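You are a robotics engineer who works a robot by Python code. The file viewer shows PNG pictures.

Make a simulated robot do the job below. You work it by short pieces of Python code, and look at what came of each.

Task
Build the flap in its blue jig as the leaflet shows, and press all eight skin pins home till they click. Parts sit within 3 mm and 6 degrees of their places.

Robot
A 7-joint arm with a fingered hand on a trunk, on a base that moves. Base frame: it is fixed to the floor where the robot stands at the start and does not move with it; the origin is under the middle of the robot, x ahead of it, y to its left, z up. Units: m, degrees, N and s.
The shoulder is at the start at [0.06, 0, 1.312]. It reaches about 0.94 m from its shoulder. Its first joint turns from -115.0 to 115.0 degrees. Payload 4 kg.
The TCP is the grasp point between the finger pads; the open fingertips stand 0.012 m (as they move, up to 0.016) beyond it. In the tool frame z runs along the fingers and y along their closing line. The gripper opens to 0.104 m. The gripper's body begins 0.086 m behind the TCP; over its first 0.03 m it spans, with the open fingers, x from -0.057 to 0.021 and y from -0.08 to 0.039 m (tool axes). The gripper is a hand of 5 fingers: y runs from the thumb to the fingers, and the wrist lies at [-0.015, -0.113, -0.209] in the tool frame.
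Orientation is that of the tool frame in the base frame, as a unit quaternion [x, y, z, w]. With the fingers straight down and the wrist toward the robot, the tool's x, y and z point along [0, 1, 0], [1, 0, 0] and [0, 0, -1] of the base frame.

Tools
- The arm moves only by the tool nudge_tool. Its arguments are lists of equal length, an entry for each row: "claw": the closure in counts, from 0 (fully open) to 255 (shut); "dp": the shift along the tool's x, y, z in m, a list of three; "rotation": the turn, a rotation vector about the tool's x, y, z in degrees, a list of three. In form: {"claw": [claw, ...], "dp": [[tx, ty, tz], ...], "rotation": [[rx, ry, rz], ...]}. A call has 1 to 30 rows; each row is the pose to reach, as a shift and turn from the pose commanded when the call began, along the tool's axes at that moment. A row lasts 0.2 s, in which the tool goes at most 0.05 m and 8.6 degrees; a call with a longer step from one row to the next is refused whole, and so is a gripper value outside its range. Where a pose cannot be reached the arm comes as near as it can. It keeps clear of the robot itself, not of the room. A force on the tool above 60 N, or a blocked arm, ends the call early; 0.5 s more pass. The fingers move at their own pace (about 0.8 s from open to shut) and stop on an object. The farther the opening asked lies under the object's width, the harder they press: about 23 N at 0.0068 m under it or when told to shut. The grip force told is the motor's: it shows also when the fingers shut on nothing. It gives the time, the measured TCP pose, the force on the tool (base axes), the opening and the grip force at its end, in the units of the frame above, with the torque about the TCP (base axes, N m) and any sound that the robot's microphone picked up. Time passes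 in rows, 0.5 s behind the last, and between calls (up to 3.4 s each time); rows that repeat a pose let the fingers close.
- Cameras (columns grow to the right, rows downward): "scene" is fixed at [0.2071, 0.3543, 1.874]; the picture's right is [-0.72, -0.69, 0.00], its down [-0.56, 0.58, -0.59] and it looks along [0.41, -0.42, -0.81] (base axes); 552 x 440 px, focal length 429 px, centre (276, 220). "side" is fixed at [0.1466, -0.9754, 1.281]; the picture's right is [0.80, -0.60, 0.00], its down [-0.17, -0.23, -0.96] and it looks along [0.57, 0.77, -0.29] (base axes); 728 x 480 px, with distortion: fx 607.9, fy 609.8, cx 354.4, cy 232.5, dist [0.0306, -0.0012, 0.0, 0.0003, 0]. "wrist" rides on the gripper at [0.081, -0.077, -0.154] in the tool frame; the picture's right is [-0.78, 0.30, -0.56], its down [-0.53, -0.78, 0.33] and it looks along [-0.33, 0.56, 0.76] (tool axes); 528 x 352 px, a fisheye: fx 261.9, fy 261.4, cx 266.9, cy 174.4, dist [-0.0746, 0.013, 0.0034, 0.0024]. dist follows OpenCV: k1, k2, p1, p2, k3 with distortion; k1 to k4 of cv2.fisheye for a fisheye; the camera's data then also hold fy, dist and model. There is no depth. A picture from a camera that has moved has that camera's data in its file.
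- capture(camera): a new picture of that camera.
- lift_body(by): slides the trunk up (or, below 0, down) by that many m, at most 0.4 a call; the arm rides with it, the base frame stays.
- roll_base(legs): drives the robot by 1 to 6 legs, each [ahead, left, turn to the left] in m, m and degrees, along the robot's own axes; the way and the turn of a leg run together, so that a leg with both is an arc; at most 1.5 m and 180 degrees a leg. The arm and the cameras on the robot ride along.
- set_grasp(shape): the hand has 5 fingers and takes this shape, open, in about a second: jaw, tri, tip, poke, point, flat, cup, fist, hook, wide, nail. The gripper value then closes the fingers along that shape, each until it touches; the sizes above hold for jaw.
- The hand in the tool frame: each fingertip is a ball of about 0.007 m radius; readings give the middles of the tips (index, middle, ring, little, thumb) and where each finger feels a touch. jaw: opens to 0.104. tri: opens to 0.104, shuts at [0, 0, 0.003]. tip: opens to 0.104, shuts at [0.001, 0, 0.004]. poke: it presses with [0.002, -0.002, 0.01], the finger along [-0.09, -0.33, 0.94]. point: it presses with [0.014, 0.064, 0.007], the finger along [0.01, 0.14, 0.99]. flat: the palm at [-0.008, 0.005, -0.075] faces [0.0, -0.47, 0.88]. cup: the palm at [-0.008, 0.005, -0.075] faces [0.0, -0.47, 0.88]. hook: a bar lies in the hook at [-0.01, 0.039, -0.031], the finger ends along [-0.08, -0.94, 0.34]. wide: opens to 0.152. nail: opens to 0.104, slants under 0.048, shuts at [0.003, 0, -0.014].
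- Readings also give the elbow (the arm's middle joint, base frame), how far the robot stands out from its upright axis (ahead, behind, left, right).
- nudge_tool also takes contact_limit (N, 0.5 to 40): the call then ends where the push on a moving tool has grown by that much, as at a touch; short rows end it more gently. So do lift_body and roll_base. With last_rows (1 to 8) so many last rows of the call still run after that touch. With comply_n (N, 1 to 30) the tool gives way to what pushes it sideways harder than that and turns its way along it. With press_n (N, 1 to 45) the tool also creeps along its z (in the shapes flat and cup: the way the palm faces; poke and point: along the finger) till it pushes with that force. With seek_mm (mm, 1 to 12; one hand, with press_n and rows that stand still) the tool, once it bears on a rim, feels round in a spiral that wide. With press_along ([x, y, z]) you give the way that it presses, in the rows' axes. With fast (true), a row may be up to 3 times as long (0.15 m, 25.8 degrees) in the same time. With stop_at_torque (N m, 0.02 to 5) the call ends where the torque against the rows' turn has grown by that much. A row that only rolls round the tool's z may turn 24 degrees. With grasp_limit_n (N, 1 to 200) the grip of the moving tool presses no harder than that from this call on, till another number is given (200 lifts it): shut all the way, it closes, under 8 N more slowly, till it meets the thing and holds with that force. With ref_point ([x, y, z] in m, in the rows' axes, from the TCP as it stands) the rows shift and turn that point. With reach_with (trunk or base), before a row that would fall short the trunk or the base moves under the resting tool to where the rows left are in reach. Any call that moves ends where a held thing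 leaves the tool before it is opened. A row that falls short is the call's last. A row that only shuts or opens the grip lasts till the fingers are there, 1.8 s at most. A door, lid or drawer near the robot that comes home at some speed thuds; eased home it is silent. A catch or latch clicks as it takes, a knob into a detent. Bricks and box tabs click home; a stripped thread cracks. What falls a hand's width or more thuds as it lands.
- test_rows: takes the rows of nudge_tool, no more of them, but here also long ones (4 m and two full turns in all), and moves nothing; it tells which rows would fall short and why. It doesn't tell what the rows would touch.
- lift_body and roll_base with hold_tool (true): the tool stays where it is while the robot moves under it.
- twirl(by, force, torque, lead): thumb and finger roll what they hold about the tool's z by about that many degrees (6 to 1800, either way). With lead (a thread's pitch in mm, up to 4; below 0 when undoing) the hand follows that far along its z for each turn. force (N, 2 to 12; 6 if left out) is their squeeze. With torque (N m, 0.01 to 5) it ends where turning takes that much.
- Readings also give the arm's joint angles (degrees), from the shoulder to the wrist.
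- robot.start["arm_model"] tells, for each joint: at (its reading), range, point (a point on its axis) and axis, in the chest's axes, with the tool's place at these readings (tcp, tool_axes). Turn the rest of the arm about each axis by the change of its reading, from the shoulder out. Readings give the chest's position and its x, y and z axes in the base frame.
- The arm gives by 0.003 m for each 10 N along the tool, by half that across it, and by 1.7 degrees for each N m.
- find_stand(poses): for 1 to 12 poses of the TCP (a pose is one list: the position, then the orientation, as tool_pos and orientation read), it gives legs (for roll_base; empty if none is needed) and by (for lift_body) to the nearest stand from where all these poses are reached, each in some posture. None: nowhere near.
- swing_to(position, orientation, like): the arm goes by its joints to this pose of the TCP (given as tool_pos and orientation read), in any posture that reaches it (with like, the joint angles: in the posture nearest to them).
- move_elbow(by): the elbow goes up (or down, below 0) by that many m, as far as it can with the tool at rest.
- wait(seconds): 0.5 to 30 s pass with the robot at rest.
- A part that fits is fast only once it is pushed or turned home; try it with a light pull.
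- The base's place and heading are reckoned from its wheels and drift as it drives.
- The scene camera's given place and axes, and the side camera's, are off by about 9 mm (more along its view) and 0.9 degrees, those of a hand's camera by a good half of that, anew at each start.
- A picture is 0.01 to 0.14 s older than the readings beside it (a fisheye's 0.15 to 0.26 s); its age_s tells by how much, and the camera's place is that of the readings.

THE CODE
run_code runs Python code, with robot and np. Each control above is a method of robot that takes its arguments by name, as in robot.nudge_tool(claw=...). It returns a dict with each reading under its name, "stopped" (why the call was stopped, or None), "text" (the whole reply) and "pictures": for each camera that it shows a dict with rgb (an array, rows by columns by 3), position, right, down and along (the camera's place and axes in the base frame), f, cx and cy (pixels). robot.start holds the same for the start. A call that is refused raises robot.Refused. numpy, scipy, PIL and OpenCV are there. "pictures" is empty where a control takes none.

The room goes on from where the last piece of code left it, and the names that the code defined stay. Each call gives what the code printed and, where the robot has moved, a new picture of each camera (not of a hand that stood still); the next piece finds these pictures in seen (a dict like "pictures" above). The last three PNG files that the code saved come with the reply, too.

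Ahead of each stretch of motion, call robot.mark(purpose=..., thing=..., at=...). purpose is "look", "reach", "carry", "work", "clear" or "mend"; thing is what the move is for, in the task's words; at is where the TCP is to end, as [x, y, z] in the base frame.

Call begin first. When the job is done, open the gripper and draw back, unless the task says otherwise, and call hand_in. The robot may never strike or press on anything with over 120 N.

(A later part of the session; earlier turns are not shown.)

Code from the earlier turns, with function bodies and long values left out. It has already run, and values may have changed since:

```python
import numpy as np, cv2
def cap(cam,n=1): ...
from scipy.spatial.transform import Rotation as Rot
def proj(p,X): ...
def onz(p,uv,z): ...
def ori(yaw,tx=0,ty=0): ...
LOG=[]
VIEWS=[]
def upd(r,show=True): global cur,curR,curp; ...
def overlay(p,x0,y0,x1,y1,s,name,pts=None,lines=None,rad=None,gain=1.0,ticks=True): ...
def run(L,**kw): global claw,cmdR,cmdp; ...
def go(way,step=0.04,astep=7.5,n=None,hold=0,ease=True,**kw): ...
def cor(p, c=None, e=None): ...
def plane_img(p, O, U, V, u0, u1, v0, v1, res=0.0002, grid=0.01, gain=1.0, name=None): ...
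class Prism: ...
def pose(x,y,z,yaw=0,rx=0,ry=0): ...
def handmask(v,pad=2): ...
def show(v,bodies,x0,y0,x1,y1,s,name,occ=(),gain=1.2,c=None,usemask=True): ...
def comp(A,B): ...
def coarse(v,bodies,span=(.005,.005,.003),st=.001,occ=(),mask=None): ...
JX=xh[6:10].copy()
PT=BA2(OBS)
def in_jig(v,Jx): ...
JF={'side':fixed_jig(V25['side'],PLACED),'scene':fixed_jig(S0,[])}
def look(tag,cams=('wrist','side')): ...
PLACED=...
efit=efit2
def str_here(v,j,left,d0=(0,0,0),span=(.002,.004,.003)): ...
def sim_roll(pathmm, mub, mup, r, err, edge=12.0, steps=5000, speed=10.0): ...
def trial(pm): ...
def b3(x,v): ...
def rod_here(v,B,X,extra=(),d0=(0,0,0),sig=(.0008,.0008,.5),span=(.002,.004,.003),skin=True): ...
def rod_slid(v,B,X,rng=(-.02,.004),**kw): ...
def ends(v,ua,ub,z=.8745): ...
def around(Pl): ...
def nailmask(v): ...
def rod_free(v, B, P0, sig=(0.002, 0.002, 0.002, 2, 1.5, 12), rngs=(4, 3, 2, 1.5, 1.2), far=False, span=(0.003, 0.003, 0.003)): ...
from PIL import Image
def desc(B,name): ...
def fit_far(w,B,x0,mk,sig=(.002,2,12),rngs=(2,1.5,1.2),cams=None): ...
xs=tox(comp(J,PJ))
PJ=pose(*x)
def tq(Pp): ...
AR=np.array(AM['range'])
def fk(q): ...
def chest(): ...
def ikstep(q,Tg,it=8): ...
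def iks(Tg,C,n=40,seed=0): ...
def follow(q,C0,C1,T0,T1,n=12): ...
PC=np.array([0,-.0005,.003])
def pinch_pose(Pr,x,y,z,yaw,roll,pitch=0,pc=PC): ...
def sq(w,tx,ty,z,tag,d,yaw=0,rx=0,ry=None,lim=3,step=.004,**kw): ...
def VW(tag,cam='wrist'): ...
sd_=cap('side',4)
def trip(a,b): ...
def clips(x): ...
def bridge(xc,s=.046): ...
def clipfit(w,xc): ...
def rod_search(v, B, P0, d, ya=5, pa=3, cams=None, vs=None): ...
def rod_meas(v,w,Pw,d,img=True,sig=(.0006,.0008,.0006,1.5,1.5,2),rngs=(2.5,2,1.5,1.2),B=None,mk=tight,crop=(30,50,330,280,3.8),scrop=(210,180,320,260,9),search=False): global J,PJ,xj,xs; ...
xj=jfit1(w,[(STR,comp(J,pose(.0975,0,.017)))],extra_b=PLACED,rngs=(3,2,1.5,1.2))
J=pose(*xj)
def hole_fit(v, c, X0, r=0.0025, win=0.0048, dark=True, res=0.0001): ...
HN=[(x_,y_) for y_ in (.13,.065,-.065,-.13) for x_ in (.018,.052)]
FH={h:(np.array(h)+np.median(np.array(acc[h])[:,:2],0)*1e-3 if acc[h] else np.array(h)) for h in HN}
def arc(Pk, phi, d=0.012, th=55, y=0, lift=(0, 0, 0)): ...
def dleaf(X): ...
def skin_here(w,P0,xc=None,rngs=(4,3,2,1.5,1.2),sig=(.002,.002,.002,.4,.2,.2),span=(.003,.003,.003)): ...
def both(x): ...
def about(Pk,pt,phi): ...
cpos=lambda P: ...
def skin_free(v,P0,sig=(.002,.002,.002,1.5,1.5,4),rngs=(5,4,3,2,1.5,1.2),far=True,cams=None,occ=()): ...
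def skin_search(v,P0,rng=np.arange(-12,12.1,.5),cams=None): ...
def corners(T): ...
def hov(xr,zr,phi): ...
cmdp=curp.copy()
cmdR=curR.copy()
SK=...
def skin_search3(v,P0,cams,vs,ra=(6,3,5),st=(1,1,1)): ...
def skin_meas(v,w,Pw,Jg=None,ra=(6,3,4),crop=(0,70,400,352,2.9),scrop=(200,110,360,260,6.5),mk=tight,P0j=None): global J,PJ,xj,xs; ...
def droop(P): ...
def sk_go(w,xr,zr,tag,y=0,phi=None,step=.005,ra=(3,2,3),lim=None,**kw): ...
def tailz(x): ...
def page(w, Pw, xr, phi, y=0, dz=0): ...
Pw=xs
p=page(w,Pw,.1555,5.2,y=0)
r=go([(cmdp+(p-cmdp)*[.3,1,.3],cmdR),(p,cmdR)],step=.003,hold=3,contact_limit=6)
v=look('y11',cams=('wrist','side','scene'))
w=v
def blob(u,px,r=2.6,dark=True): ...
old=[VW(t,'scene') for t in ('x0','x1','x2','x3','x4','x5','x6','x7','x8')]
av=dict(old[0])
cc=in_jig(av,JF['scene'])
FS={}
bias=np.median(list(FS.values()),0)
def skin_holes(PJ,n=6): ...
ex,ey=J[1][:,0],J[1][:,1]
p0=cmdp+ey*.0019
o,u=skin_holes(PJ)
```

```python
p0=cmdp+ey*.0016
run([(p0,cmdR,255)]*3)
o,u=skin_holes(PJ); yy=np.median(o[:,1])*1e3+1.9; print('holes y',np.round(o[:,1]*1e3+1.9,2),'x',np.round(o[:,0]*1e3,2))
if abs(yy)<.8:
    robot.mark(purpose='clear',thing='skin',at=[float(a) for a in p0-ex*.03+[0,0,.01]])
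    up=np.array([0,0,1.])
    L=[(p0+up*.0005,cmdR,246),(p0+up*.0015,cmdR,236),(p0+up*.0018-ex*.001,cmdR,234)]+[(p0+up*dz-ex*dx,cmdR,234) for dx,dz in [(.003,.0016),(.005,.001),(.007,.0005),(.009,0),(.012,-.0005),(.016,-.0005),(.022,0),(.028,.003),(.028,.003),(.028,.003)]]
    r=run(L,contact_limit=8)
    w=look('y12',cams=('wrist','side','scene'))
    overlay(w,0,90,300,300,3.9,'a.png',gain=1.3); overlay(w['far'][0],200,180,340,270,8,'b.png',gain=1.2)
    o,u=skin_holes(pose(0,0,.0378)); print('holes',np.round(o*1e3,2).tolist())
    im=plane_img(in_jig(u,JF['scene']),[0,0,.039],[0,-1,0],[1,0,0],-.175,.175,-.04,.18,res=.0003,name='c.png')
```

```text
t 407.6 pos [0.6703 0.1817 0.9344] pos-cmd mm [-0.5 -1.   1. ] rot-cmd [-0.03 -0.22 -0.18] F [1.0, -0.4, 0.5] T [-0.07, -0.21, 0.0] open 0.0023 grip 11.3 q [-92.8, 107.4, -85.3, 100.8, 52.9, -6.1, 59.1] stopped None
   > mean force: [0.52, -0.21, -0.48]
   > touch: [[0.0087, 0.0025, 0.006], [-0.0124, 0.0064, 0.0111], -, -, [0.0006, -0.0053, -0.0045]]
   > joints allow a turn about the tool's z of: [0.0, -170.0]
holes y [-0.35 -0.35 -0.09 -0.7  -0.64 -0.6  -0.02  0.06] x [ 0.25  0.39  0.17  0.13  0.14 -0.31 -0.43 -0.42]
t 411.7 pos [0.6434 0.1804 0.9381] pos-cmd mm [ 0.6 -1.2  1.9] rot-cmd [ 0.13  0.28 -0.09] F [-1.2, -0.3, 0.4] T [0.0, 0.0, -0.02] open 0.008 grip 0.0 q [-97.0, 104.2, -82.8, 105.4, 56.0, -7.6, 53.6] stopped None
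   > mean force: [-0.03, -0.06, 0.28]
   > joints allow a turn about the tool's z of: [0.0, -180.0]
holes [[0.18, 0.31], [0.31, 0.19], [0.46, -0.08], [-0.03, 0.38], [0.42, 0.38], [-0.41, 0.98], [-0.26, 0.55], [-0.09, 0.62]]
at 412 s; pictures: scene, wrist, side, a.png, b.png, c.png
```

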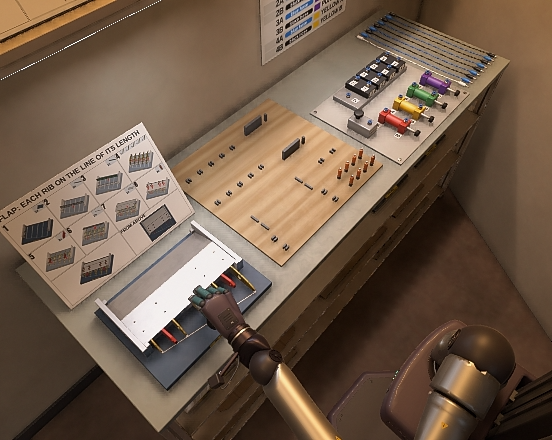

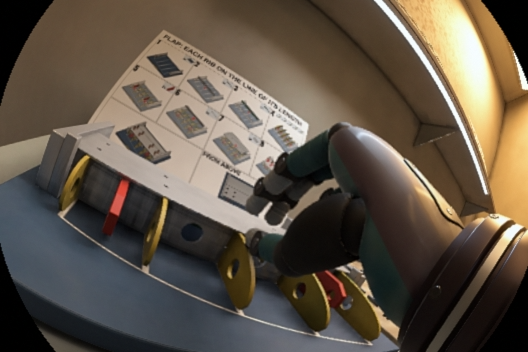

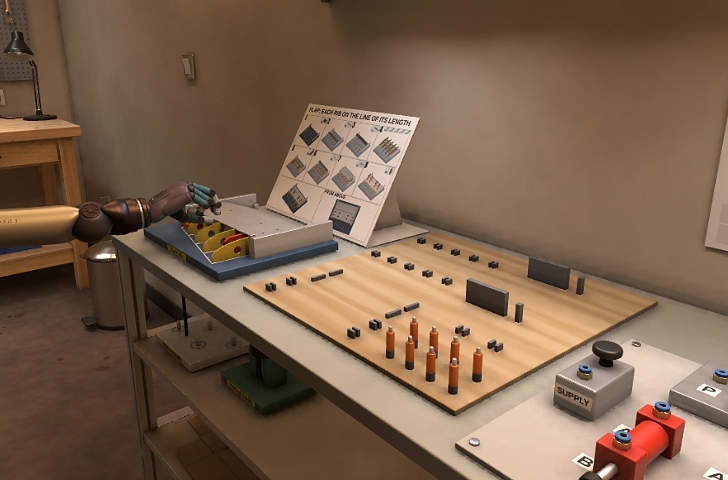

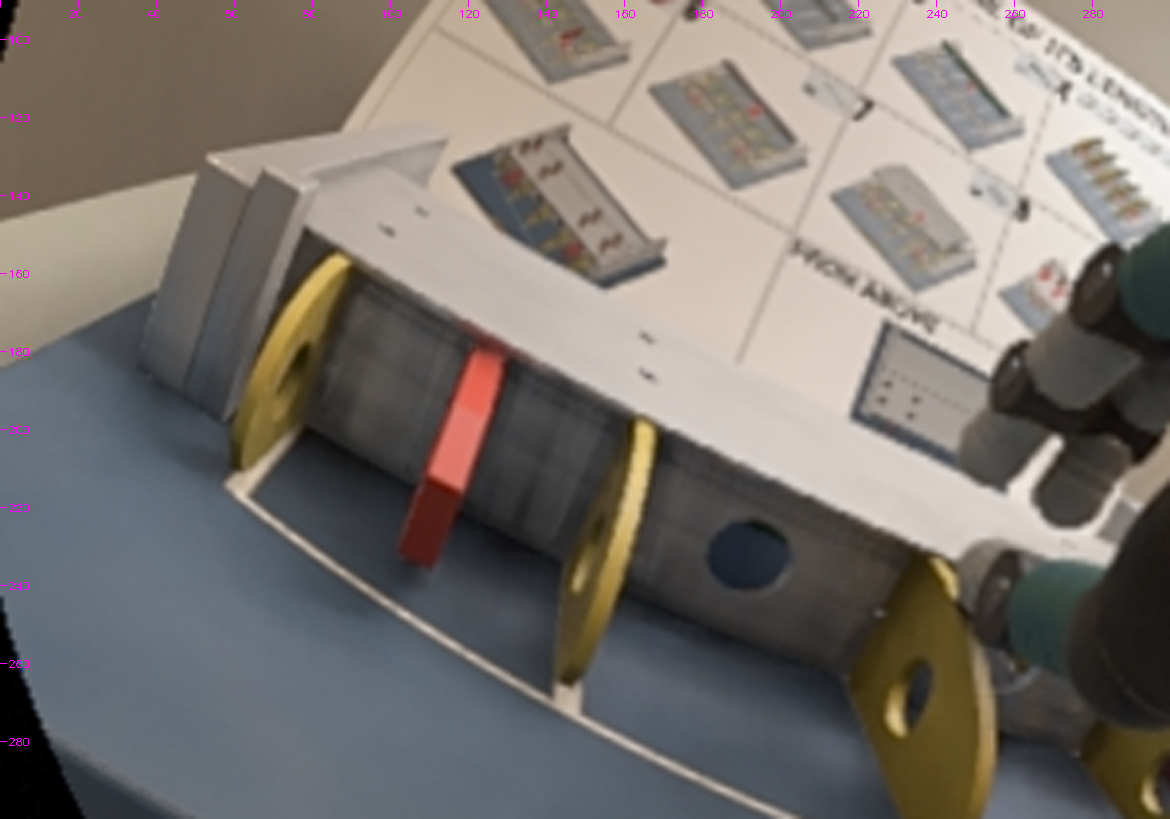

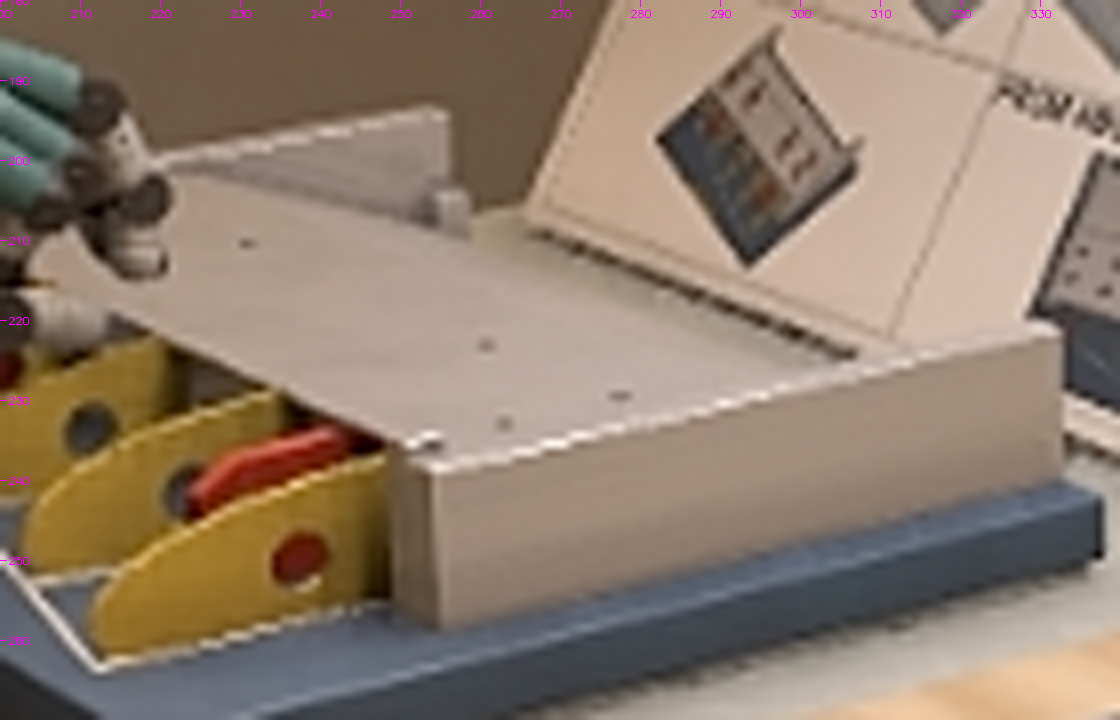

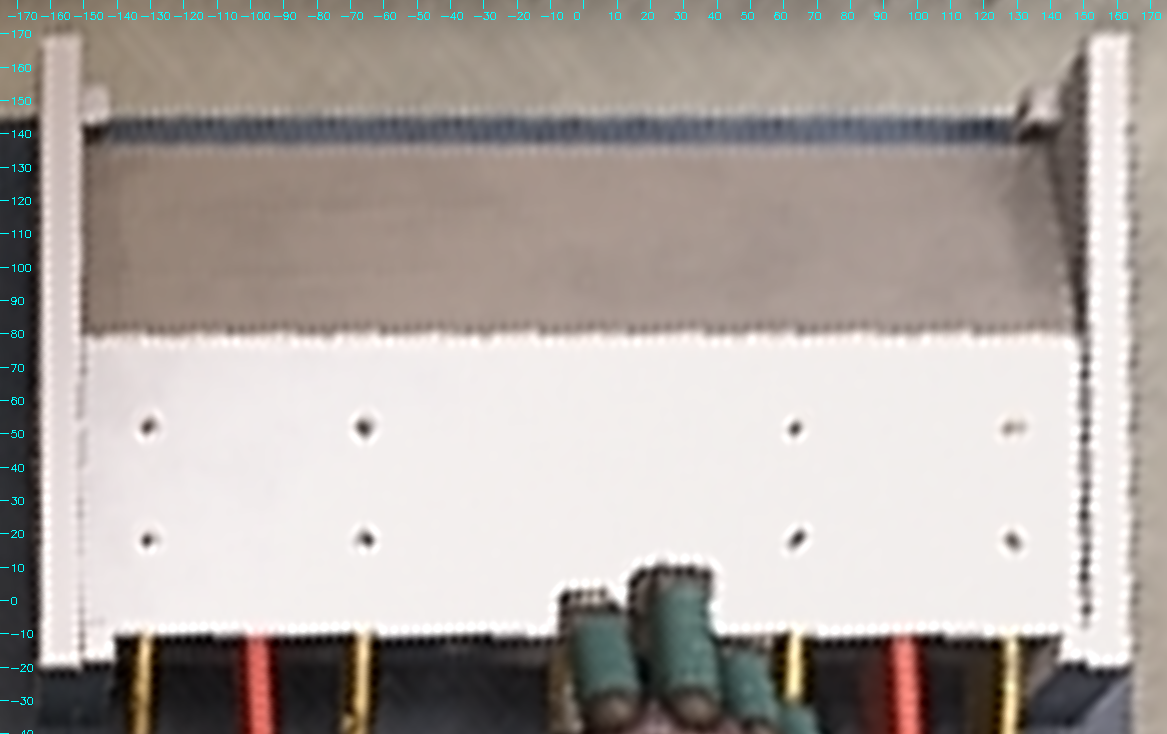

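```python
PLACED0=list(PLACED); SKJ=pose(0,.0004,.0378); 
print([(u['tag'],np.round(u['tp'],3).tolist()) for u in VIEWS if u['cam']=='wrist' and u['tag'].startswith('wb')])
u=VW('wb'); overlay(u,0,0,528,352,2.1,'a.png',gain=1.2)
sd_=cap('side',6); sd_['cam']='side'; overlay(sd_,375,305,495,405,9,'b.png',gain=1.2)
u=VW('v8'); overlay(u,130,20,240,115,9,'c.png',gain=1.0)
```

```text
[]
Traceback (most recent call last):
  File "code224", line 3, in <module>
    u=VW('wb'); overlay(u,0,0,528,352,2.1,'a.png',gain=1.2)
  File "code180", line 1, in VW
    def VW(tag,cam='wrist'): return [u for u in VIEWS if u['tag']==tag and u['cam']==cam][-1]
                                    ~~~~~~~~~~~~~~~~~~~~~~~~~~~~~~~~~~~~~~~~~~~~~~~~~~~~~^^^^
IndexError: list index out of range
at 412 s; pictures: none, as the robot has not moved
```

```python
PM=np.mean([PT['p%d'%i] for i in range(1,9)],0); cand=[]
for i,u in enumerate(VIEWS):
    if u['cam']!='wrist': continue
    c=cor(u); U=proj(c,[PT['p%d'%k] for k in range(1,9)]); m=handmask(u); ok=[(5<a<523 and 5<b<347 and not m[int(b),int(a)]) for a,b in U]
    if sum(ok)>=2 and (PM-c['position'])@c['along']>0: cand.append((round(np.linalg.norm(PM-c['position']),3),i,u['tag'],sum(ok)))
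print(sorted(cand)[:14])
u=VIEWS[sorted([c_ for c_ in cand if c_[3]>=4])[0][1]]; overlay(u,0,0,528,352,2.1,'a.png',gain=1.2)
sd_=cap('side',6); sd_['cam']='side'; overlay(sd_,375,305,495,405,9,'b.png',gain=1.2)
u=VW('v8'); overlay(u,130,20,240,115,9,'c.png',gain=1.0)
```

```text
[(np.float64(0.131), 101, 'gb1', 8), (np.float64(0.154), 100, 'b0', 8), (np.float64(0.16), 110, 'b6', 8), (np.float64(0.161), 111, 'gb2', 8), (np.float64(0.18), 109, 'b5', 8), (np.float64(0.193), 138, 'u6', np.int64(2)), (np.float64(0.2), 139, 'u7', np.int64(3)), (np.float64(0.214), 144, 'u11', np.int64(3)), (np.float64(0.364), 3, 'v2', 2), (np.float64(0.438), 238, 'y3', np.int64(6)), (np.float64(0.444), 241, 'y4', np.int64(2)), (np.float64(0.469), 123, 's4', 6), (np.float64(0.471), 121, 's2', 6), (np.float64(0.474), 120, 's1', 5)]
at 412 s; pictures: a.png, b.png, c.png
```

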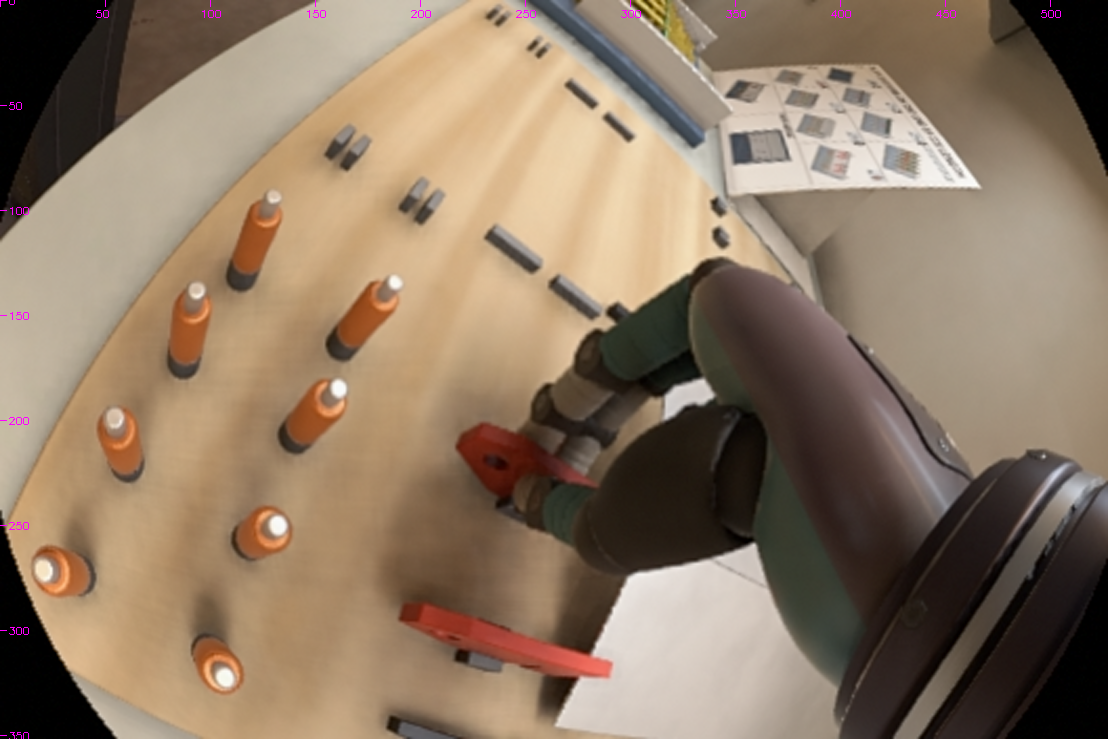

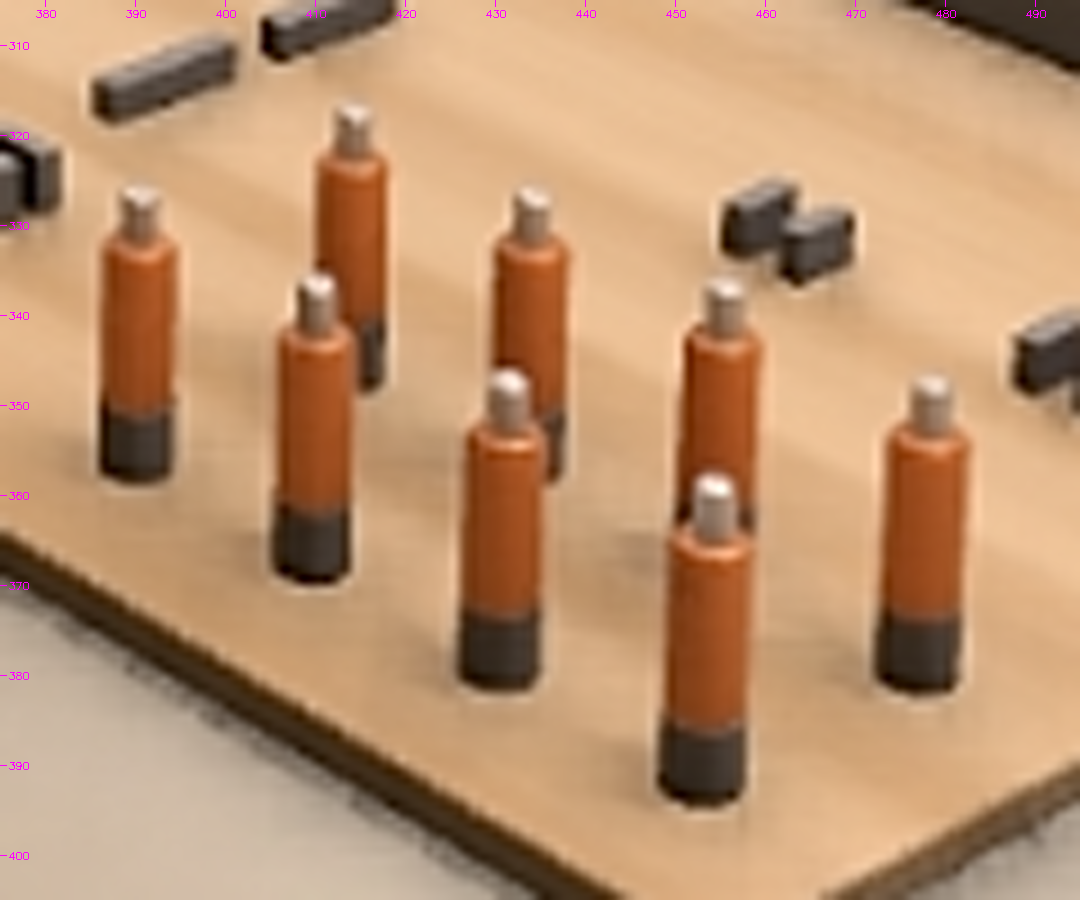

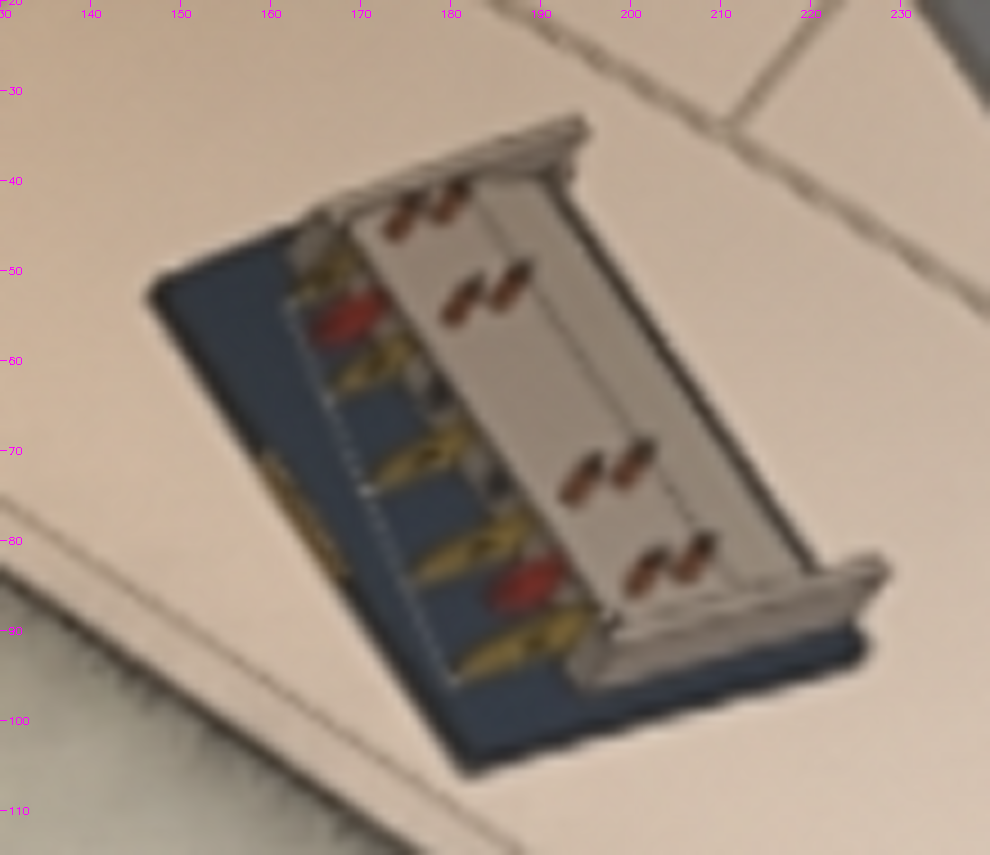

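```python
def cyl(cl,r,z0,z1,n=8):
    a=np.arctan2(cl[1],cl[0]); b=np.arccos(min(r/max(np.hypot(cl[0],cl[1]),r*1.05),.95))
    t=np.r_[np.linspace(a-b,a+b,n+1)[:-1],np.linspace(a+b,a-b+2*np.pi,n+1)[:-1]]
    p=Prism(np.stack([r*np.cos(t),r*np.sin(t)],1),(0,1),z0,z1); p.sharp=np.isin(np.arange(2*n),[0,n]); return p
PD=dict(rb=.0055,hb=.026,rp=.0026,hp=.034,rs=.0057,hs=.011,rt=.0019,lt=.008)
def pin(c,P,sleeve=False,stem=False,D=None):
    D=D or PD; cl=(c['position']-P[0])@P[1]
    B=[cyl(cl,D['rb'],0,D['hb']),cyl(cl,D['rp'],D['hb'],D['hp'])]
    if sleeve: B.append(cyl(cl,D['rs'],-D['hs'],0))
    if stem: B.append(cyl(cl,D['rt'],-D['lt'],0))
    return (B,P)
PV=[VW(t) for t in ('gb1','b0','b6','gb2','b5')]
for u in PV: u['mask']=handmask(u)
def grid(x): return [comp(pose(x[0],x[1],x[2],x[3]),pose(i*x[4],-k*x[5],0)) for i in (0,1) for k in range(4)]
def bld(x,v):
    k=[i for i,a in enumerate(PV) if a is v][0]; D=dict(PD,rb=x[6],hb=x[7],rp=x[8],hp=x[9],rs=x[10],hs=x[11]); c=cor(v); d=x[12+3*k:15+3*k]
    return [pin(c,(P[0]+d,P[1]),True,D=D) for P in grid(x)]
x0=np.r_[.6349,-.4191,.880,2.45,.0446,.038,.0055,.026,.0026,.034,.0057,.011,np.zeros(15)]
for k,u in enumerate(PV): x0[12+3*k:15+3*k]=coarse(u,bld(x0,u),span=(.003,.003,.003))
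print(np.round(x0[12:]*1e3,1))
xg=efit(PV,bld,x0,[.001]*3+[.3,.0005,.0005]+[.0005,.001]*3+[.0015]*15,rngs=(3,2,1.5,1.2),names='x y z yaw dx dy rb hb rp hp rs hs')
print(np.round(xg[12:]*1e3,1)); show(PV[0],bld(xg,PV[0]),10,80,210,340,4.4,'a.png')
```

```text
[ 0. -1.  1. -1. -1.  0.  0. -2.  3.  0. -1.  2.  0. -1.  2.]
n, mad: [(580, 0.19), (433, 0.18), (534, 0.13), (530, 0.14), (425, 0.11)]
x 0.6351(0.0006), y -0.4191(0.0007), z 0.8803(0.0008), yaw 2.3731(0.0168), dx 0.0448(0.0002), dy 0.0380(0.0002), rb 0.0056(0.0000), hb 0.0262(0.0002), rp 0.0027(0.0000), hp 0.0336(0.0009), rs 0.0059(0.0000), hs 0.0113(0.0002)
[ 0.3 -1.4  2.1 -0.7 -1.2  0.8 -0.2 -1.6  2.6  0.  -1.3  2.1  0.1 -0.5  1.2]
at 412 s; pictures: a.png
```

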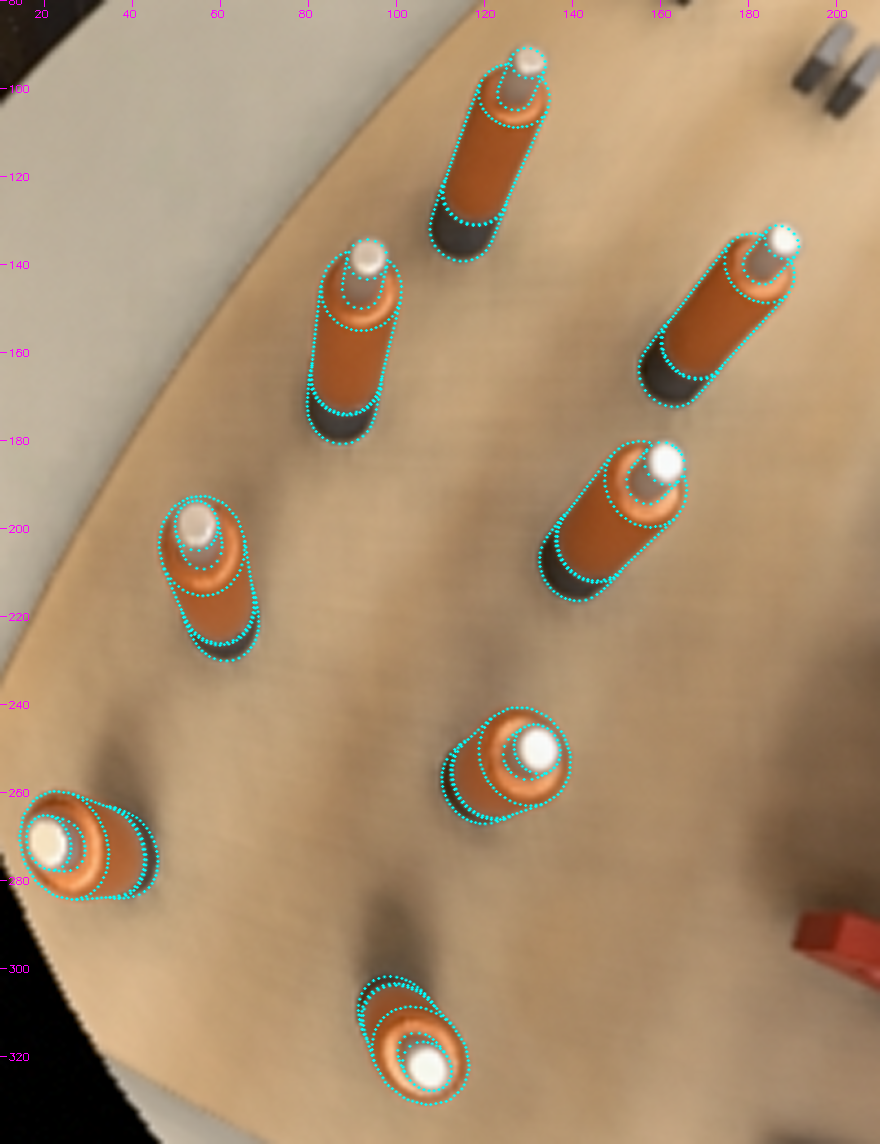

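```python
import inspect
import os,glob
print(sorted(glob.glob('*.png'),key=os.path.getmtime)[:60])
for cam in ('scene','side','wrist'):
    p=cap(cam,4); Image.fromarray(p['rgb']).resize((p['rgb'].shape[1]*2,p['rgb'].shape[0]*2),Image.LANCZOS).save(f'now_{cam}.png')
print(cur['text']); print(os.getcwd()); print(AR, PC)
```

```text
['wrist.png', 'side.png', 'scene.png', 'b.png', 'c.png', 'a.png']
clock: 411.7
tool_pos: [0.6434, 0.1804, 0.9381]
orientation: [0.657, 0.596, 0.338, 0.314]
force: [-1.2, -0.3, 0.4]
mean force: [-0.03, -0.06, 0.28]
torque: [0.0, 0.0, -0.02]
opening: 0.008
grip_force: 0.0
shape: tri
fingertips: [[0.0089, 0.0106, 0.0042], [-0.0088, 0.011, 0.0028], [-0.0251, -0.0063, -0.0562], [-0.0359, -0.0075, -0.062], [-0.0001, -0.0123, 0.0031]]
joint angles: [-97.0, 104.2, -82.8, 105.4, 56.0, -7.6, 53.6]
elbow: [0.0589, 0.2324, 0.982]
joints allow a turn about the tool's z of: [0.0, -180.0]
trunk travel left (down, up): [-0.65, 0.34]
robot x, y, heading: [0.0425, -0.1043, 0.0]
stands out: [0.621, 0.276, 0.407, 0.276]
chest position: [0.045, -0.1004, 1.069]
chest axes: [[1.0, 0.0032, -0.0007], [-0.0032, 1.0, -0.0022], [0.0007, 0.0022, 1.0]]
/workdir/runs/start0
[[-112.  112.]
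 [ -18.  155.]
 [-147.  147.]
 [   2.  152.]
 [-164.  164.]
 [-115.  115.]
 [-172.  172.]] [ 0.     -0.0005  0.003 ]
at 412 s; pictures: now_scene.png, now_side.png, now_wrist.png
```

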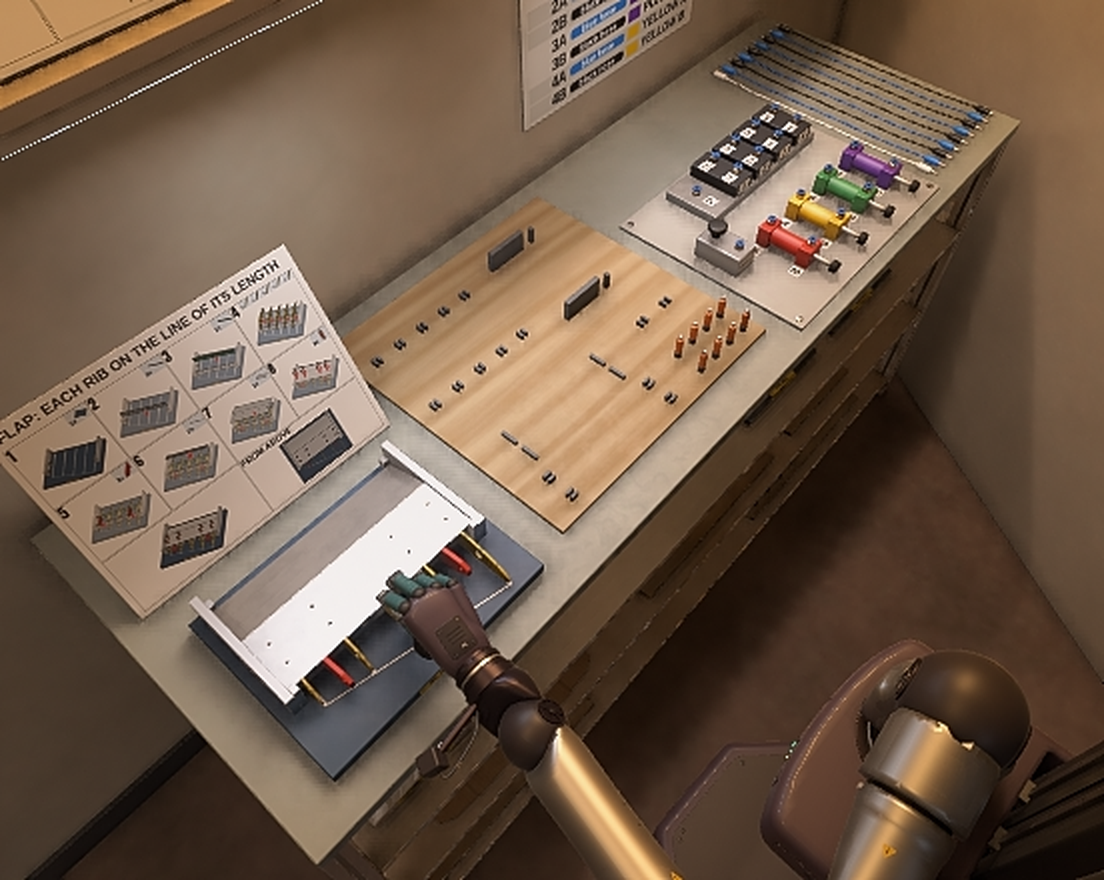

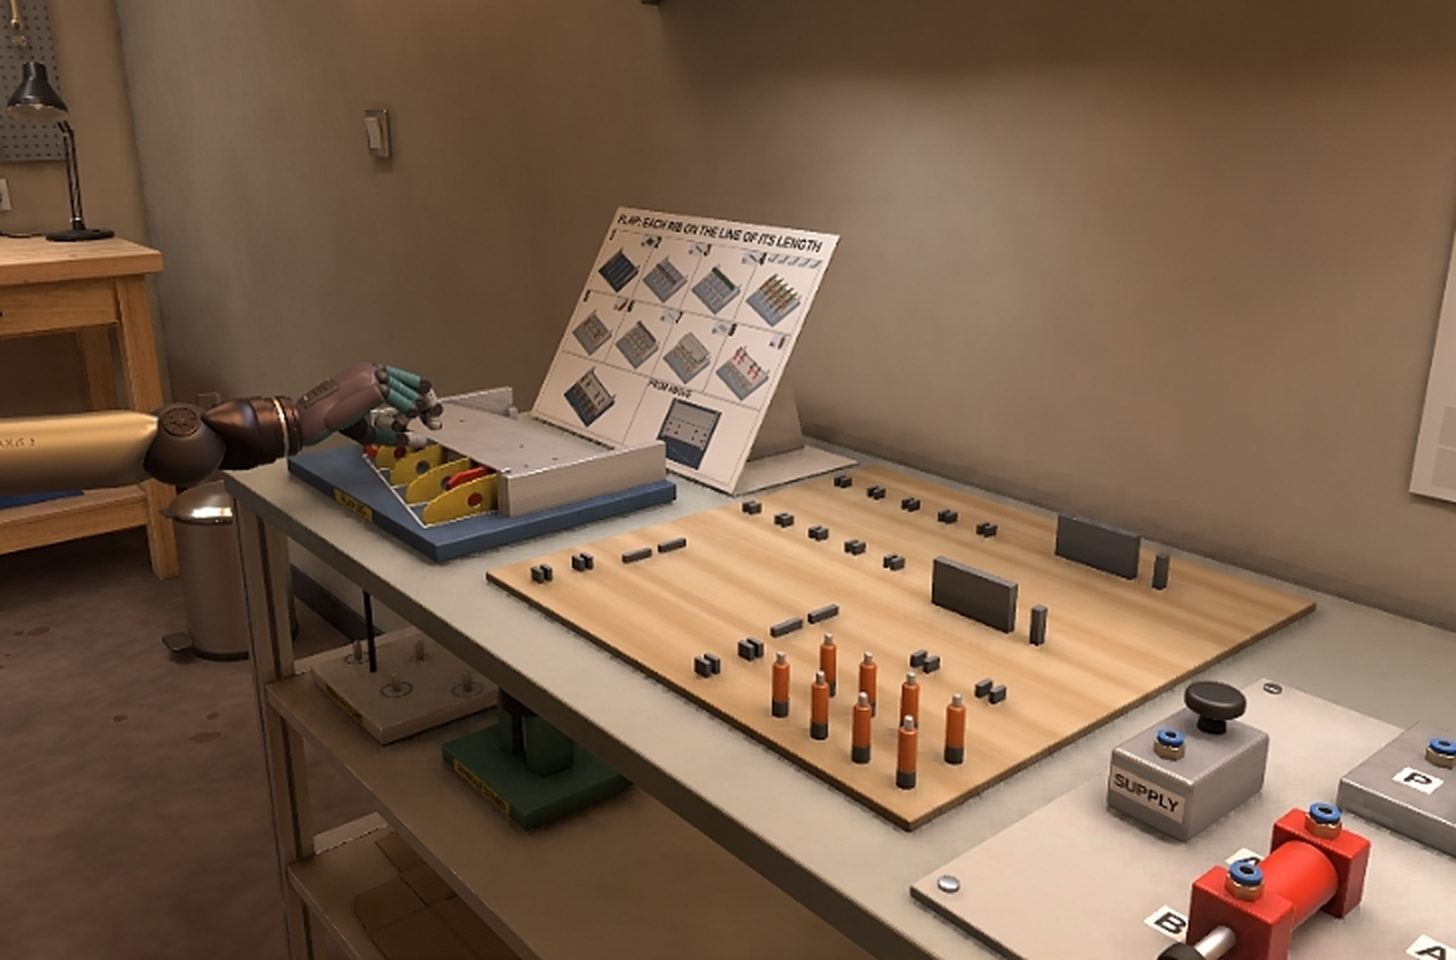

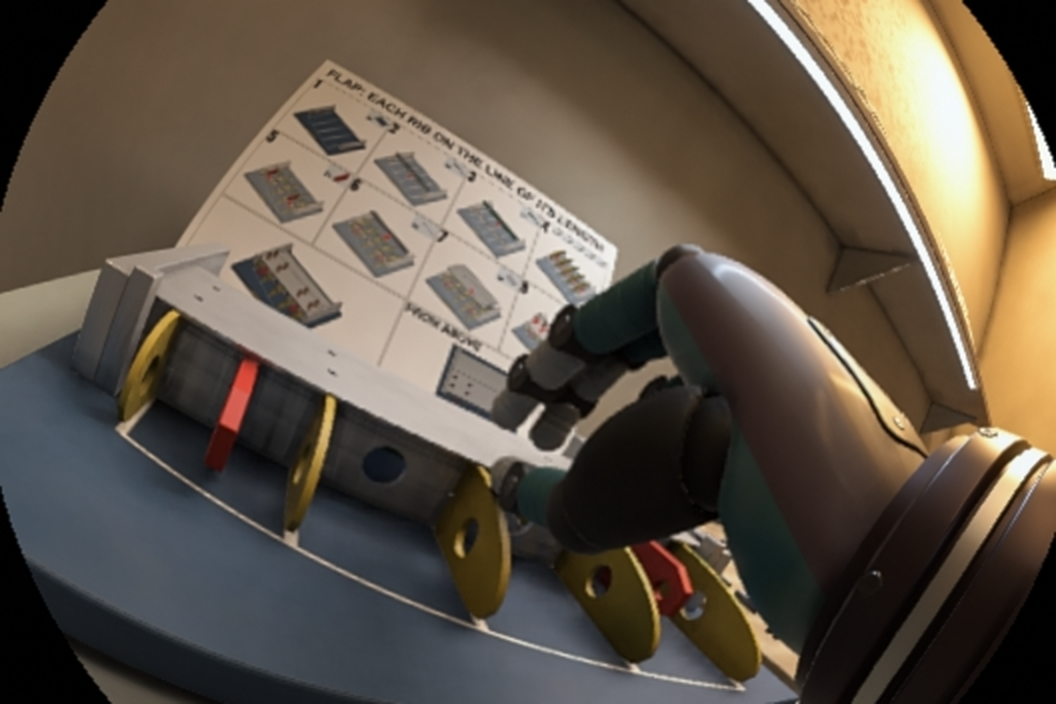

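```python
seenT=set()
for r in LOG:
    if r.get('shape')=='tri':
        k=(round(r['opening'],3),round(r['grip_force']))
        if k not in seenT and r['opening']<.04:
            seenT.add(k); t=np.array(r['fingertips'])*1e3; print(r['clock'],k,t[[0,1,4]].round(1).tolist())
print()
last=None
for r in LOG:
    R=Rot.from_quat(r['orientation']).as_matrix(); p=np.array(r['tool_pos'])
    if R[2,2]<-.98 and (last is None or np.linalg.norm(p-last)>.2):
        last=p; print(r['clock'],p.round(2),'yaw',round(np.degrees(np.arctan2(R[1,1],R[0,1]))),'ch',np.round(r['chest position'],2),np.round(r['joint angles']),np.round(r['elbow'],2))
```

```text
37.8 (0.024, 0) [[9.1, 18.7, 3.3], [-9.6, 18.7, 4.0], [1.0, -20.5, 3.2]]
40.7 (0.002, 10) [[7.5, 5.5, 4.4], [-8.5, 6.0, 3.8], [0.1, -7.9, 2.0]]
47.3 (0.001, 10) [[8.4, 5.5, 3.6], [-7.7, 5.5, 3.9], [0.1, -7.9, 2.0]]
60.4 (0.035, 0) [[8.3, 23.9, 4.3], [-9.5, 24.9, 4.5], [0.3, -24.5, 3.3]]
69.6 (0.031, 0) [[9.4, 22.0, 4.1], [-8.8, 22.6, 4.1], [-0.4, -23.3, 3.1]]
71.1 (0.028, 0) [[8.3, 20.6, 3.3], [-8.7, 20.8, 4.5], [0.1, -21.8, 3.6]]
73.7 (0.013, 10) [[7.7, 12.0, 4.3], [-8.7, 13.3, 4.4], [-0.3, -14.2, 3.1]]
78.6 (0.005, 11) [[8.2, 6.8, 3.4], [-8.6, 6.2, 3.4], [-1.4, -6.2, 2.3]]
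80.5 (0.004, 10) [[8.2, 6.8, 3.4], [-8.6, 6.2, 3.4], [-1.4, -8.2, 2.0]]
85.9 (0.03, 0) [[8.6, 22.2, 4.0], [-8.8, 23.0, 3.9], [-0.2, -24.4, 3.2]]
93.7 (0.007, 10) [[7.8, 5.8, 2.8], [-9.5, 8.1, 2.3], [0.3, -7.6, 1.3]]
98.1 (0.006, 10) [[7.7, 5.0, 3.7], [-8.7, 7.0, 2.0], [-1.8, -9.4, 2.5]]
105.2 (0.033, 0) [[8.6, 22.9, 3.8], [-8.6, 22.0, 3.8], [0.0, -24.3, 3.5]]
109.1 (0.026, 0) [[8.2, 17.8, 3.2], [-9.1, 18.5, 4.8], [0.3, -20.5, 3.2]]
112.3 (0.01, 0) [[8.1, 5.3, 3.0], [-9.1, 12.7, 2.9], [-0.2, -11.6, 1.7]]
123.3 (0.003, 10) [[8.5, 4.0, 3.2], [-9.6, 4.7, 2.4], [0.0, -10.3, 1.5]]
125.8 (0.029, 0) [[9.7, 20.8, 4.1], [-9.4, 21.2, 3.4], [0.3, -22.4, 2.5]]
131.2 (0.0, 6) [[9.4, 2.6, 4.5], [-9.3, 3.7, 2.4], [-0.1, -5.4, 1.9]]
136.2 (0.025, 0) [[8.8, 19.1, 4.4], [-8.6, 18.4, 3.5], [-0.8, -19.9, 3.8]]
139.9 (0.0, 14) [[8.0, 5.1, 4.2], [-10.6, 7.4, 3.7], [0.3, -6.6, 1.1]]
153.3 (0.023, 0) [[7.8, 18.6, 4.4], [-8.2, 19.4, 4.3], [-0.1, -18.9, 3.7]]
184.5 (0.001, 11) [[8.1, 5.9, 4.3], [-7.5, 5.2, 4.2], [-0.1, -10.2, 2.9]]
198.0 (0.015, 0) [[8.9, 14.4, 4.4], [-8.0, 15.5, 4.4], [-0.2, -15.8, 2.9]]
207.4 (0.0, 11) [[8.1, 8.3, 3.9], [-7.7, 7.9, 3.6], [0.2, -7.7, 3.4]]
214.2 (0.0, 10) [[8.1, 8.3, 3.9], [-7.7, 7.9, 3.6], [0.2, -7.7, 3.4]]
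236.9 (0.012, 0) [[8.7, 13.1, 4.0], [-8.8, 12.3, 4.4], [-0.2, -14.1, 3.0]]
242.2 (0.007, 7) [[8.5, 7.9, 3.8], [-7.8, 9.1, 2.5], [-0.6, -9.0, 2.1]]
251.9 (0.013, 0) [[9.5, 13.2, 4.1], [-8.6, 14.3, 3.8], [0.1, -15.9, 3.2]]
256.1 (0.003, 5) [[7.8, 4.2, 3.0], [-9.2, 5.4, 3.7], [1.5, -5.8, 1.3]]
258.6 (0.008, 0) [[7.8, 11.8, 4.3], [-9.2, 11.8, 4.3], [-0.5, -12.6, 2.9]]
262.2 (0.003, 3) [[9.3, 7.3, 3.7], [-8.7, 7.1, 3.6], [0.1, -11.3, 3.1]]
264.0 (0.002, 3) [[9.3, 7.3, 3.7], [-8.3, 6.8, 3.7], [0.1, -11.3, 3.1]]
270.6 (0.021, 0) [[8.9, 18.3, 4.7], [-9.2, 18.4, 3.2], [0.1, -19.1, 3.0]]
303.6 (0.019, 0) [[9.4, 16.6, 4.8], [-9.6, 15.7, 3.3], [0.0, -17.1, 3.0]]
306.3 (0.017, 0) [[8.6, 14.2, 3.5], [-8.8, 15.2, 3.7], [-0.6, -16.2, 3.5]]
308.3 (0.009, 10) [[7.8, 9.0, 2.9], [-9.0, 8.3, 2.2], [1.0, -8.4, 1.7]]
312.4 (0.008, 12) [[7.8, 9.0, 2.9], [-9.0, 8.3, 2.2], [0.6, -7.8, 2.6]]
317.1 (0.007, 12) [[7.8, 8.0, 2.8], [-9.0, 8.3, 2.2], [0.6, -7.8, 2.6]]
321.7 (0.014, 0) [[9.1, 15.2, 4.2], [-8.3, 14.4, 4.0], [-0.2, -15.8, 3.3]]
333.4 (0.006, 0) [[9.2, 10.4, 4.2], [-8.7, 10.1, 4.2], [0.1, -12.4, 2.8]]
334.9 (0.005, 6) [[8.4, 10.0, 4.3], [-9.1, 9.0, 2.8], [-1.1, -8.2, 1.3]]
338.9 (0.006, 5) [[8.7, 8.8, 2.7], [-9.8, 8.7, 4.2], [-1.1, -8.2, 1.3]]
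346.0 (0.011, 12) [[7.6, 10.3, 3.3], [-8.9, 8.9, 2.4], [1.1, -7.0, 1.2]]
351.8 (0.005, 12) [[7.5, 8.9, 3.3], [-8.5, 9.1, 3.1], [0.7, -6.5, 2.0]]
370.8 (0.018, 0) [[9.3, 15.9, 4.0], [-8.9, 15.8, 4.0], [-0.6, -16.3, 2.7]]
373.1 (0.007, 18) [[7.9, 8.0, 3.6], [-9.5, 9.9, 2.6], [0.0, -5.6, 1.1]]
376.0 (0.005, 18) [[8.9, 7.1, 3.3], [-8.9, 7.3, 3.0], [0.0, -3.0, 0.5]]
378.8 (0.004, 18) [[9.8, 6.5, 3.2], [-10.2, 7.4, 3.3], [-0.2, -4.0, 1.3]]
394.0 (0.003, 18) [[7.0, 5.3, 2.9], [-8.1, 7.2, 2.6], [-2.1, -5.9, 1.5]]
403.2 (0.003, 12) [[7.9, 5.3, 3.3], [-9.2, 7.2, 3.5], [0.6, -7.5, 3.1]]
405.9 (0.003, 11) [[7.8, 6.3, 2.9], [-8.6, 8.2, 2.3], [0.6, -7.5, 3.1]]
407.6 (0.002, 11) [[8.4, 5.7, 3.1], [-9.6, 9.3, 3.0], [0.6, -7.5, 3.1]]

0.0 [ 0.26 -0.36  1.17] yaw 0 ch [ 0.   -0.    1.31] [ 102.   28.   31.  112.   36.   40. -103.] [ 0.02 -0.16  1.62]
2.3 [ 0.48 -0.51  1.17] yaw 0 ch [ 0.22 -0.15  1.31] [ 102.   28.   31.  111.   36.   40. -103.] [ 0.25 -0.31  1.62]
4.4 [ 0.57 -0.38  1.04] yaw 2 ch [ 0.22 -0.15  1.31] [  99.   54.   50.  126.   56.   -4. -128.] [ 0.24 -0.43  1.52]
8.6 [ 0.62 -0.22  0.9 ] yaw 3 ch [ 0.22 -0.15  1.31] [  87.  101.   52.  126.   19.  -47. -112.] [ 0.3  -0.49  1.24]
15.7 [0.67 0.18 0.97] yaw 3 ch [ 0.22 -0.15  1.31] [  8. 110.  83. 105.  31. -93. -85.] [ 0.61 -0.19  1.18]
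37.8 [ 0.67 -0.22  0.92] yaw 2 ch [ 0.22 -0.15  1.3 ] [  81.   99.   59.  122.   29.  -48. -115.] [ 0.33 -0.49  1.25]
45.6 [0.75 0.18 0.97] yaw 2 ch [ 0.22 -0.14  1.31] [  6. 106.  85.  90.  40. -82. -93.] [ 0.62 -0.18  1.21]
65.1 [ 0.84 -0.09  1.13] yaw 92 ch [ 0.22 -0.14  1.31] [  21.   54.   25.   70.   23.   62. -110.] [ 0.54 -0.25  1.51]
69.6 [ 0.93 -0.08  0.93] yaw 92 ch [ 0.22 -0.15  1.14] [  12.   73.   22.   39.   20.   73. -105.] [ 0.61 -0.22  1.25]
78.6 [0.71 0.24 0.96] yaw 93 ch [ 0.22 -0.14  1.14] [-15.  46.  26.  86.  25.  32. -84.] [ 0.52 -0.08  1.38]
136.2 [ 0.87 -0.23  0.93] yaw 90 ch [ 0.22 -0.15  1.14] [  32.   67.   26.   54.   19.   74. -117.] [ 0.56 -0.31  1.28]
145.7 [0.64 0.05 0.96] yaw 91 ch [ 0.22 -0.14  1.14] [  27.   37.   44.  118.   40.   27. -120.] [ 0.47 -0.24  1.43]
180.7 [ 0.76 -0.43  0.92] yaw 90 ch [ 0.22 -0.15  1.14] [  52.   69.   25.   50.   13.   88. -132.] [ 0.49 -0.4   1.27]
191.0 [0.64 0.27 0.96] yaw 93 ch [ 0.22 -0.14  1.14] [ -9.  46.  38.  98.  32.  17. -92.] [ 0.53 -0.11  1.39]
203.7 [ 0.77 -0.49  0.92] yaw 92 ch [ 0.22 -0.15  1.14] [  51.   78.   23.   30.   12.  100. -135.] [ 0.5  -0.41  1.21]
213.2 [0.66 0.08 0.95] yaw 93 ch [ 0.22 -0.15  1.14] [  22.   41.   44.  114.   38.   25. -118.] [ 0.49 -0.23  1.41]
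225.2 [ 0.91 -0.31  0.92] yaw -90 ch [ 0.22 -0.14  1.14] [-24.  86. -80.  58.  46.  65.  67.] [ 0.6  -0.    1.17]
236.9 [ 0.93 -0.53  0.91] yaw -91 ch [ 0.22 -0.15  1.14] [ 12.  90. -77.  21.  42.  67.  66.] [ 0.62 -0.22  1.14]
289.1 [0.64 0.17 0.93] yaw 0 ch [ 0.22 -0.14  1.14] [-98.  53. -56. 117.  43.   3.  23.] [0.24 0.13 1.35]
325.7 [ 0.73 -0.01  0.96] yaw 90 ch [ 0.03 -0.05  1.14] [ 18.  73.  38.  37.   1.  78. -94.] [ 0.4  -0.15  1.24]
328.3 [ 0.94 -0.29  0.96] yaw 90 ch [ 0.24 -0.33  1.14] [ 18.  73.  38.  38.   1.  78. -94.] [ 0.62 -0.44  1.24]
351.8 [0.77 0.15 0.94] yaw 5 ch [ 0.24 -0.33  1.14] [-83.  69. -59.  72.  38.  31.  32.] [ 0.34 -0.01  1.26]
at 412 s; pictures: none, as the robot has not moved
```

```python
GP=grid(xg); C0=chest(); q0=np.array(cur['joint angles'])
def elb(q,C): return C[0]+C[1]@fk(q)[2][3]
HN8=[(x,y) for y in (.13,.065,-.065,-.13) for x in (.018,.052)]
def holeP(i): return comp(pose(*JX),pose(*HN8[i],.0378))[0]
for dz in (.07,.12,.18):
    C1=(C0[0]+[0,0,dz],C0[1]); T=(curp+[0,0,dz],curR); q=q0.copy()
    print('dz',dz)
    for nm,p,yw in [('p5',GP[4][0]+[0,0,.023],2),('h1',holeP(1)+[0,0,.023],2),('p8',GP[7][0]+[0,0,.023],2),('h0',holeP(0)+[0,0,.023],2),('p4',GP[3][0]+[0,0,.023],2),('h7',holeP(7)+[0,0,.023],2)]:
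        T1=(p,ori(yw,-4)); q,Q=follow(q,C1,C1,T,T1,n=30); T=T1
        print('  ',nm,q.round(0),'err',Q[:,7].max().round(1),'maxstep',np.abs(np.diff(Q[:,:7],axis=0)).max().round(1),'elbow',elb(q,C1).round(2))
```

```text
dz 0.07
   p5 [  3.  80. -70.  73. -63. -68.  91.] err 0.0 maxstep 5.9 elbow [ 0.45 -0.12  1.2 ]
   h1 [-65.  92. -95.  53. -94. -52. 172.] err 72.7 maxstep 6.2 elbow [0.25 0.22 1.13]
   p8 [ 21.  90. -83.  48. -54. -73. 101.] err 49.5 maxstep 7.0 elbow [ 0.43 -0.23  1.14]
   h0 [-71.  92. -94.  63. -92. -52. 172.] err 60.5 maxstep 6.3 elbow [0.22 0.23 1.13]
   p4 [ 19.  91. -84.  59. -52. -79.  95.] err 38.4 maxstep 6.2 elbow [ 0.44 -0.21  1.14]
   h7 [-57.  87. -87.  85. -69. -53. 141.] err 0.0 maxstep 3.6 elbow [0.3  0.19 1.16]
dz 0.12
   p5 [  3.  87. -70.  72. -56. -67.  90.] err 0.0 maxstep 5.7 elbow [ 0.45 -0.12  1.21]
   h1 [-65.  95. -92.  53. -93. -48. 172.] err 77.0 maxstep 7.3 elbow [0.25 0.22 1.16]
   p8 [ 22.  96. -84.  46. -49. -71. 100.] err 52.3 maxstep 7.3 elbow [ 0.43 -0.23  1.15]
   h0 [-71.  95. -90.  62. -92. -47. 172.] err 64.1 maxstep 6.9 elbow [0.22 0.23 1.16]
   p4 [ 20.  97. -85.  57. -46. -77.  94.] err 40.1 maxstep 6.9 elbow [ 0.43 -0.21  1.15]
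   h7 [-56.  91. -83.  85. -64. -49. 139.] err 0.0 maxstep 3.7 elbow [0.3  0.19 1.18]
dz 0.18
   p5 [  4.  95. -71.  68. -48. -66.  89.] err 0.0 maxstep 5.5 elbow [ 0.45 -0.12  1.22]
   h1 [-63. 100. -90.  50. -93. -43. 172.] err 87.1 maxstep 9.4 elbow [0.26 0.21 1.19]
   p8 [ 24. 103. -87.  41. -42. -67.  99.] err 59.8 maxstep 7.9 elbow [ 0.42 -0.24  1.17]
   h0 [-70.  99. -86.  60. -92. -41. 172.] err 72.2 maxstep 8.2 elbow [0.22 0.23 1.19]
   p4 [ 21. 104. -88.  53. -38. -74.  93.] err 45.4 maxstep 8.1 elbow [ 0.42 -0.22  1.16]
   h7 [-56.  97. -80.  82. -57. -46. 137.] err 0.0 maxstep 3.9 elbow [0.3  0.19 1.21]
at 412 s; pictures: none, as the robot has not moved
```

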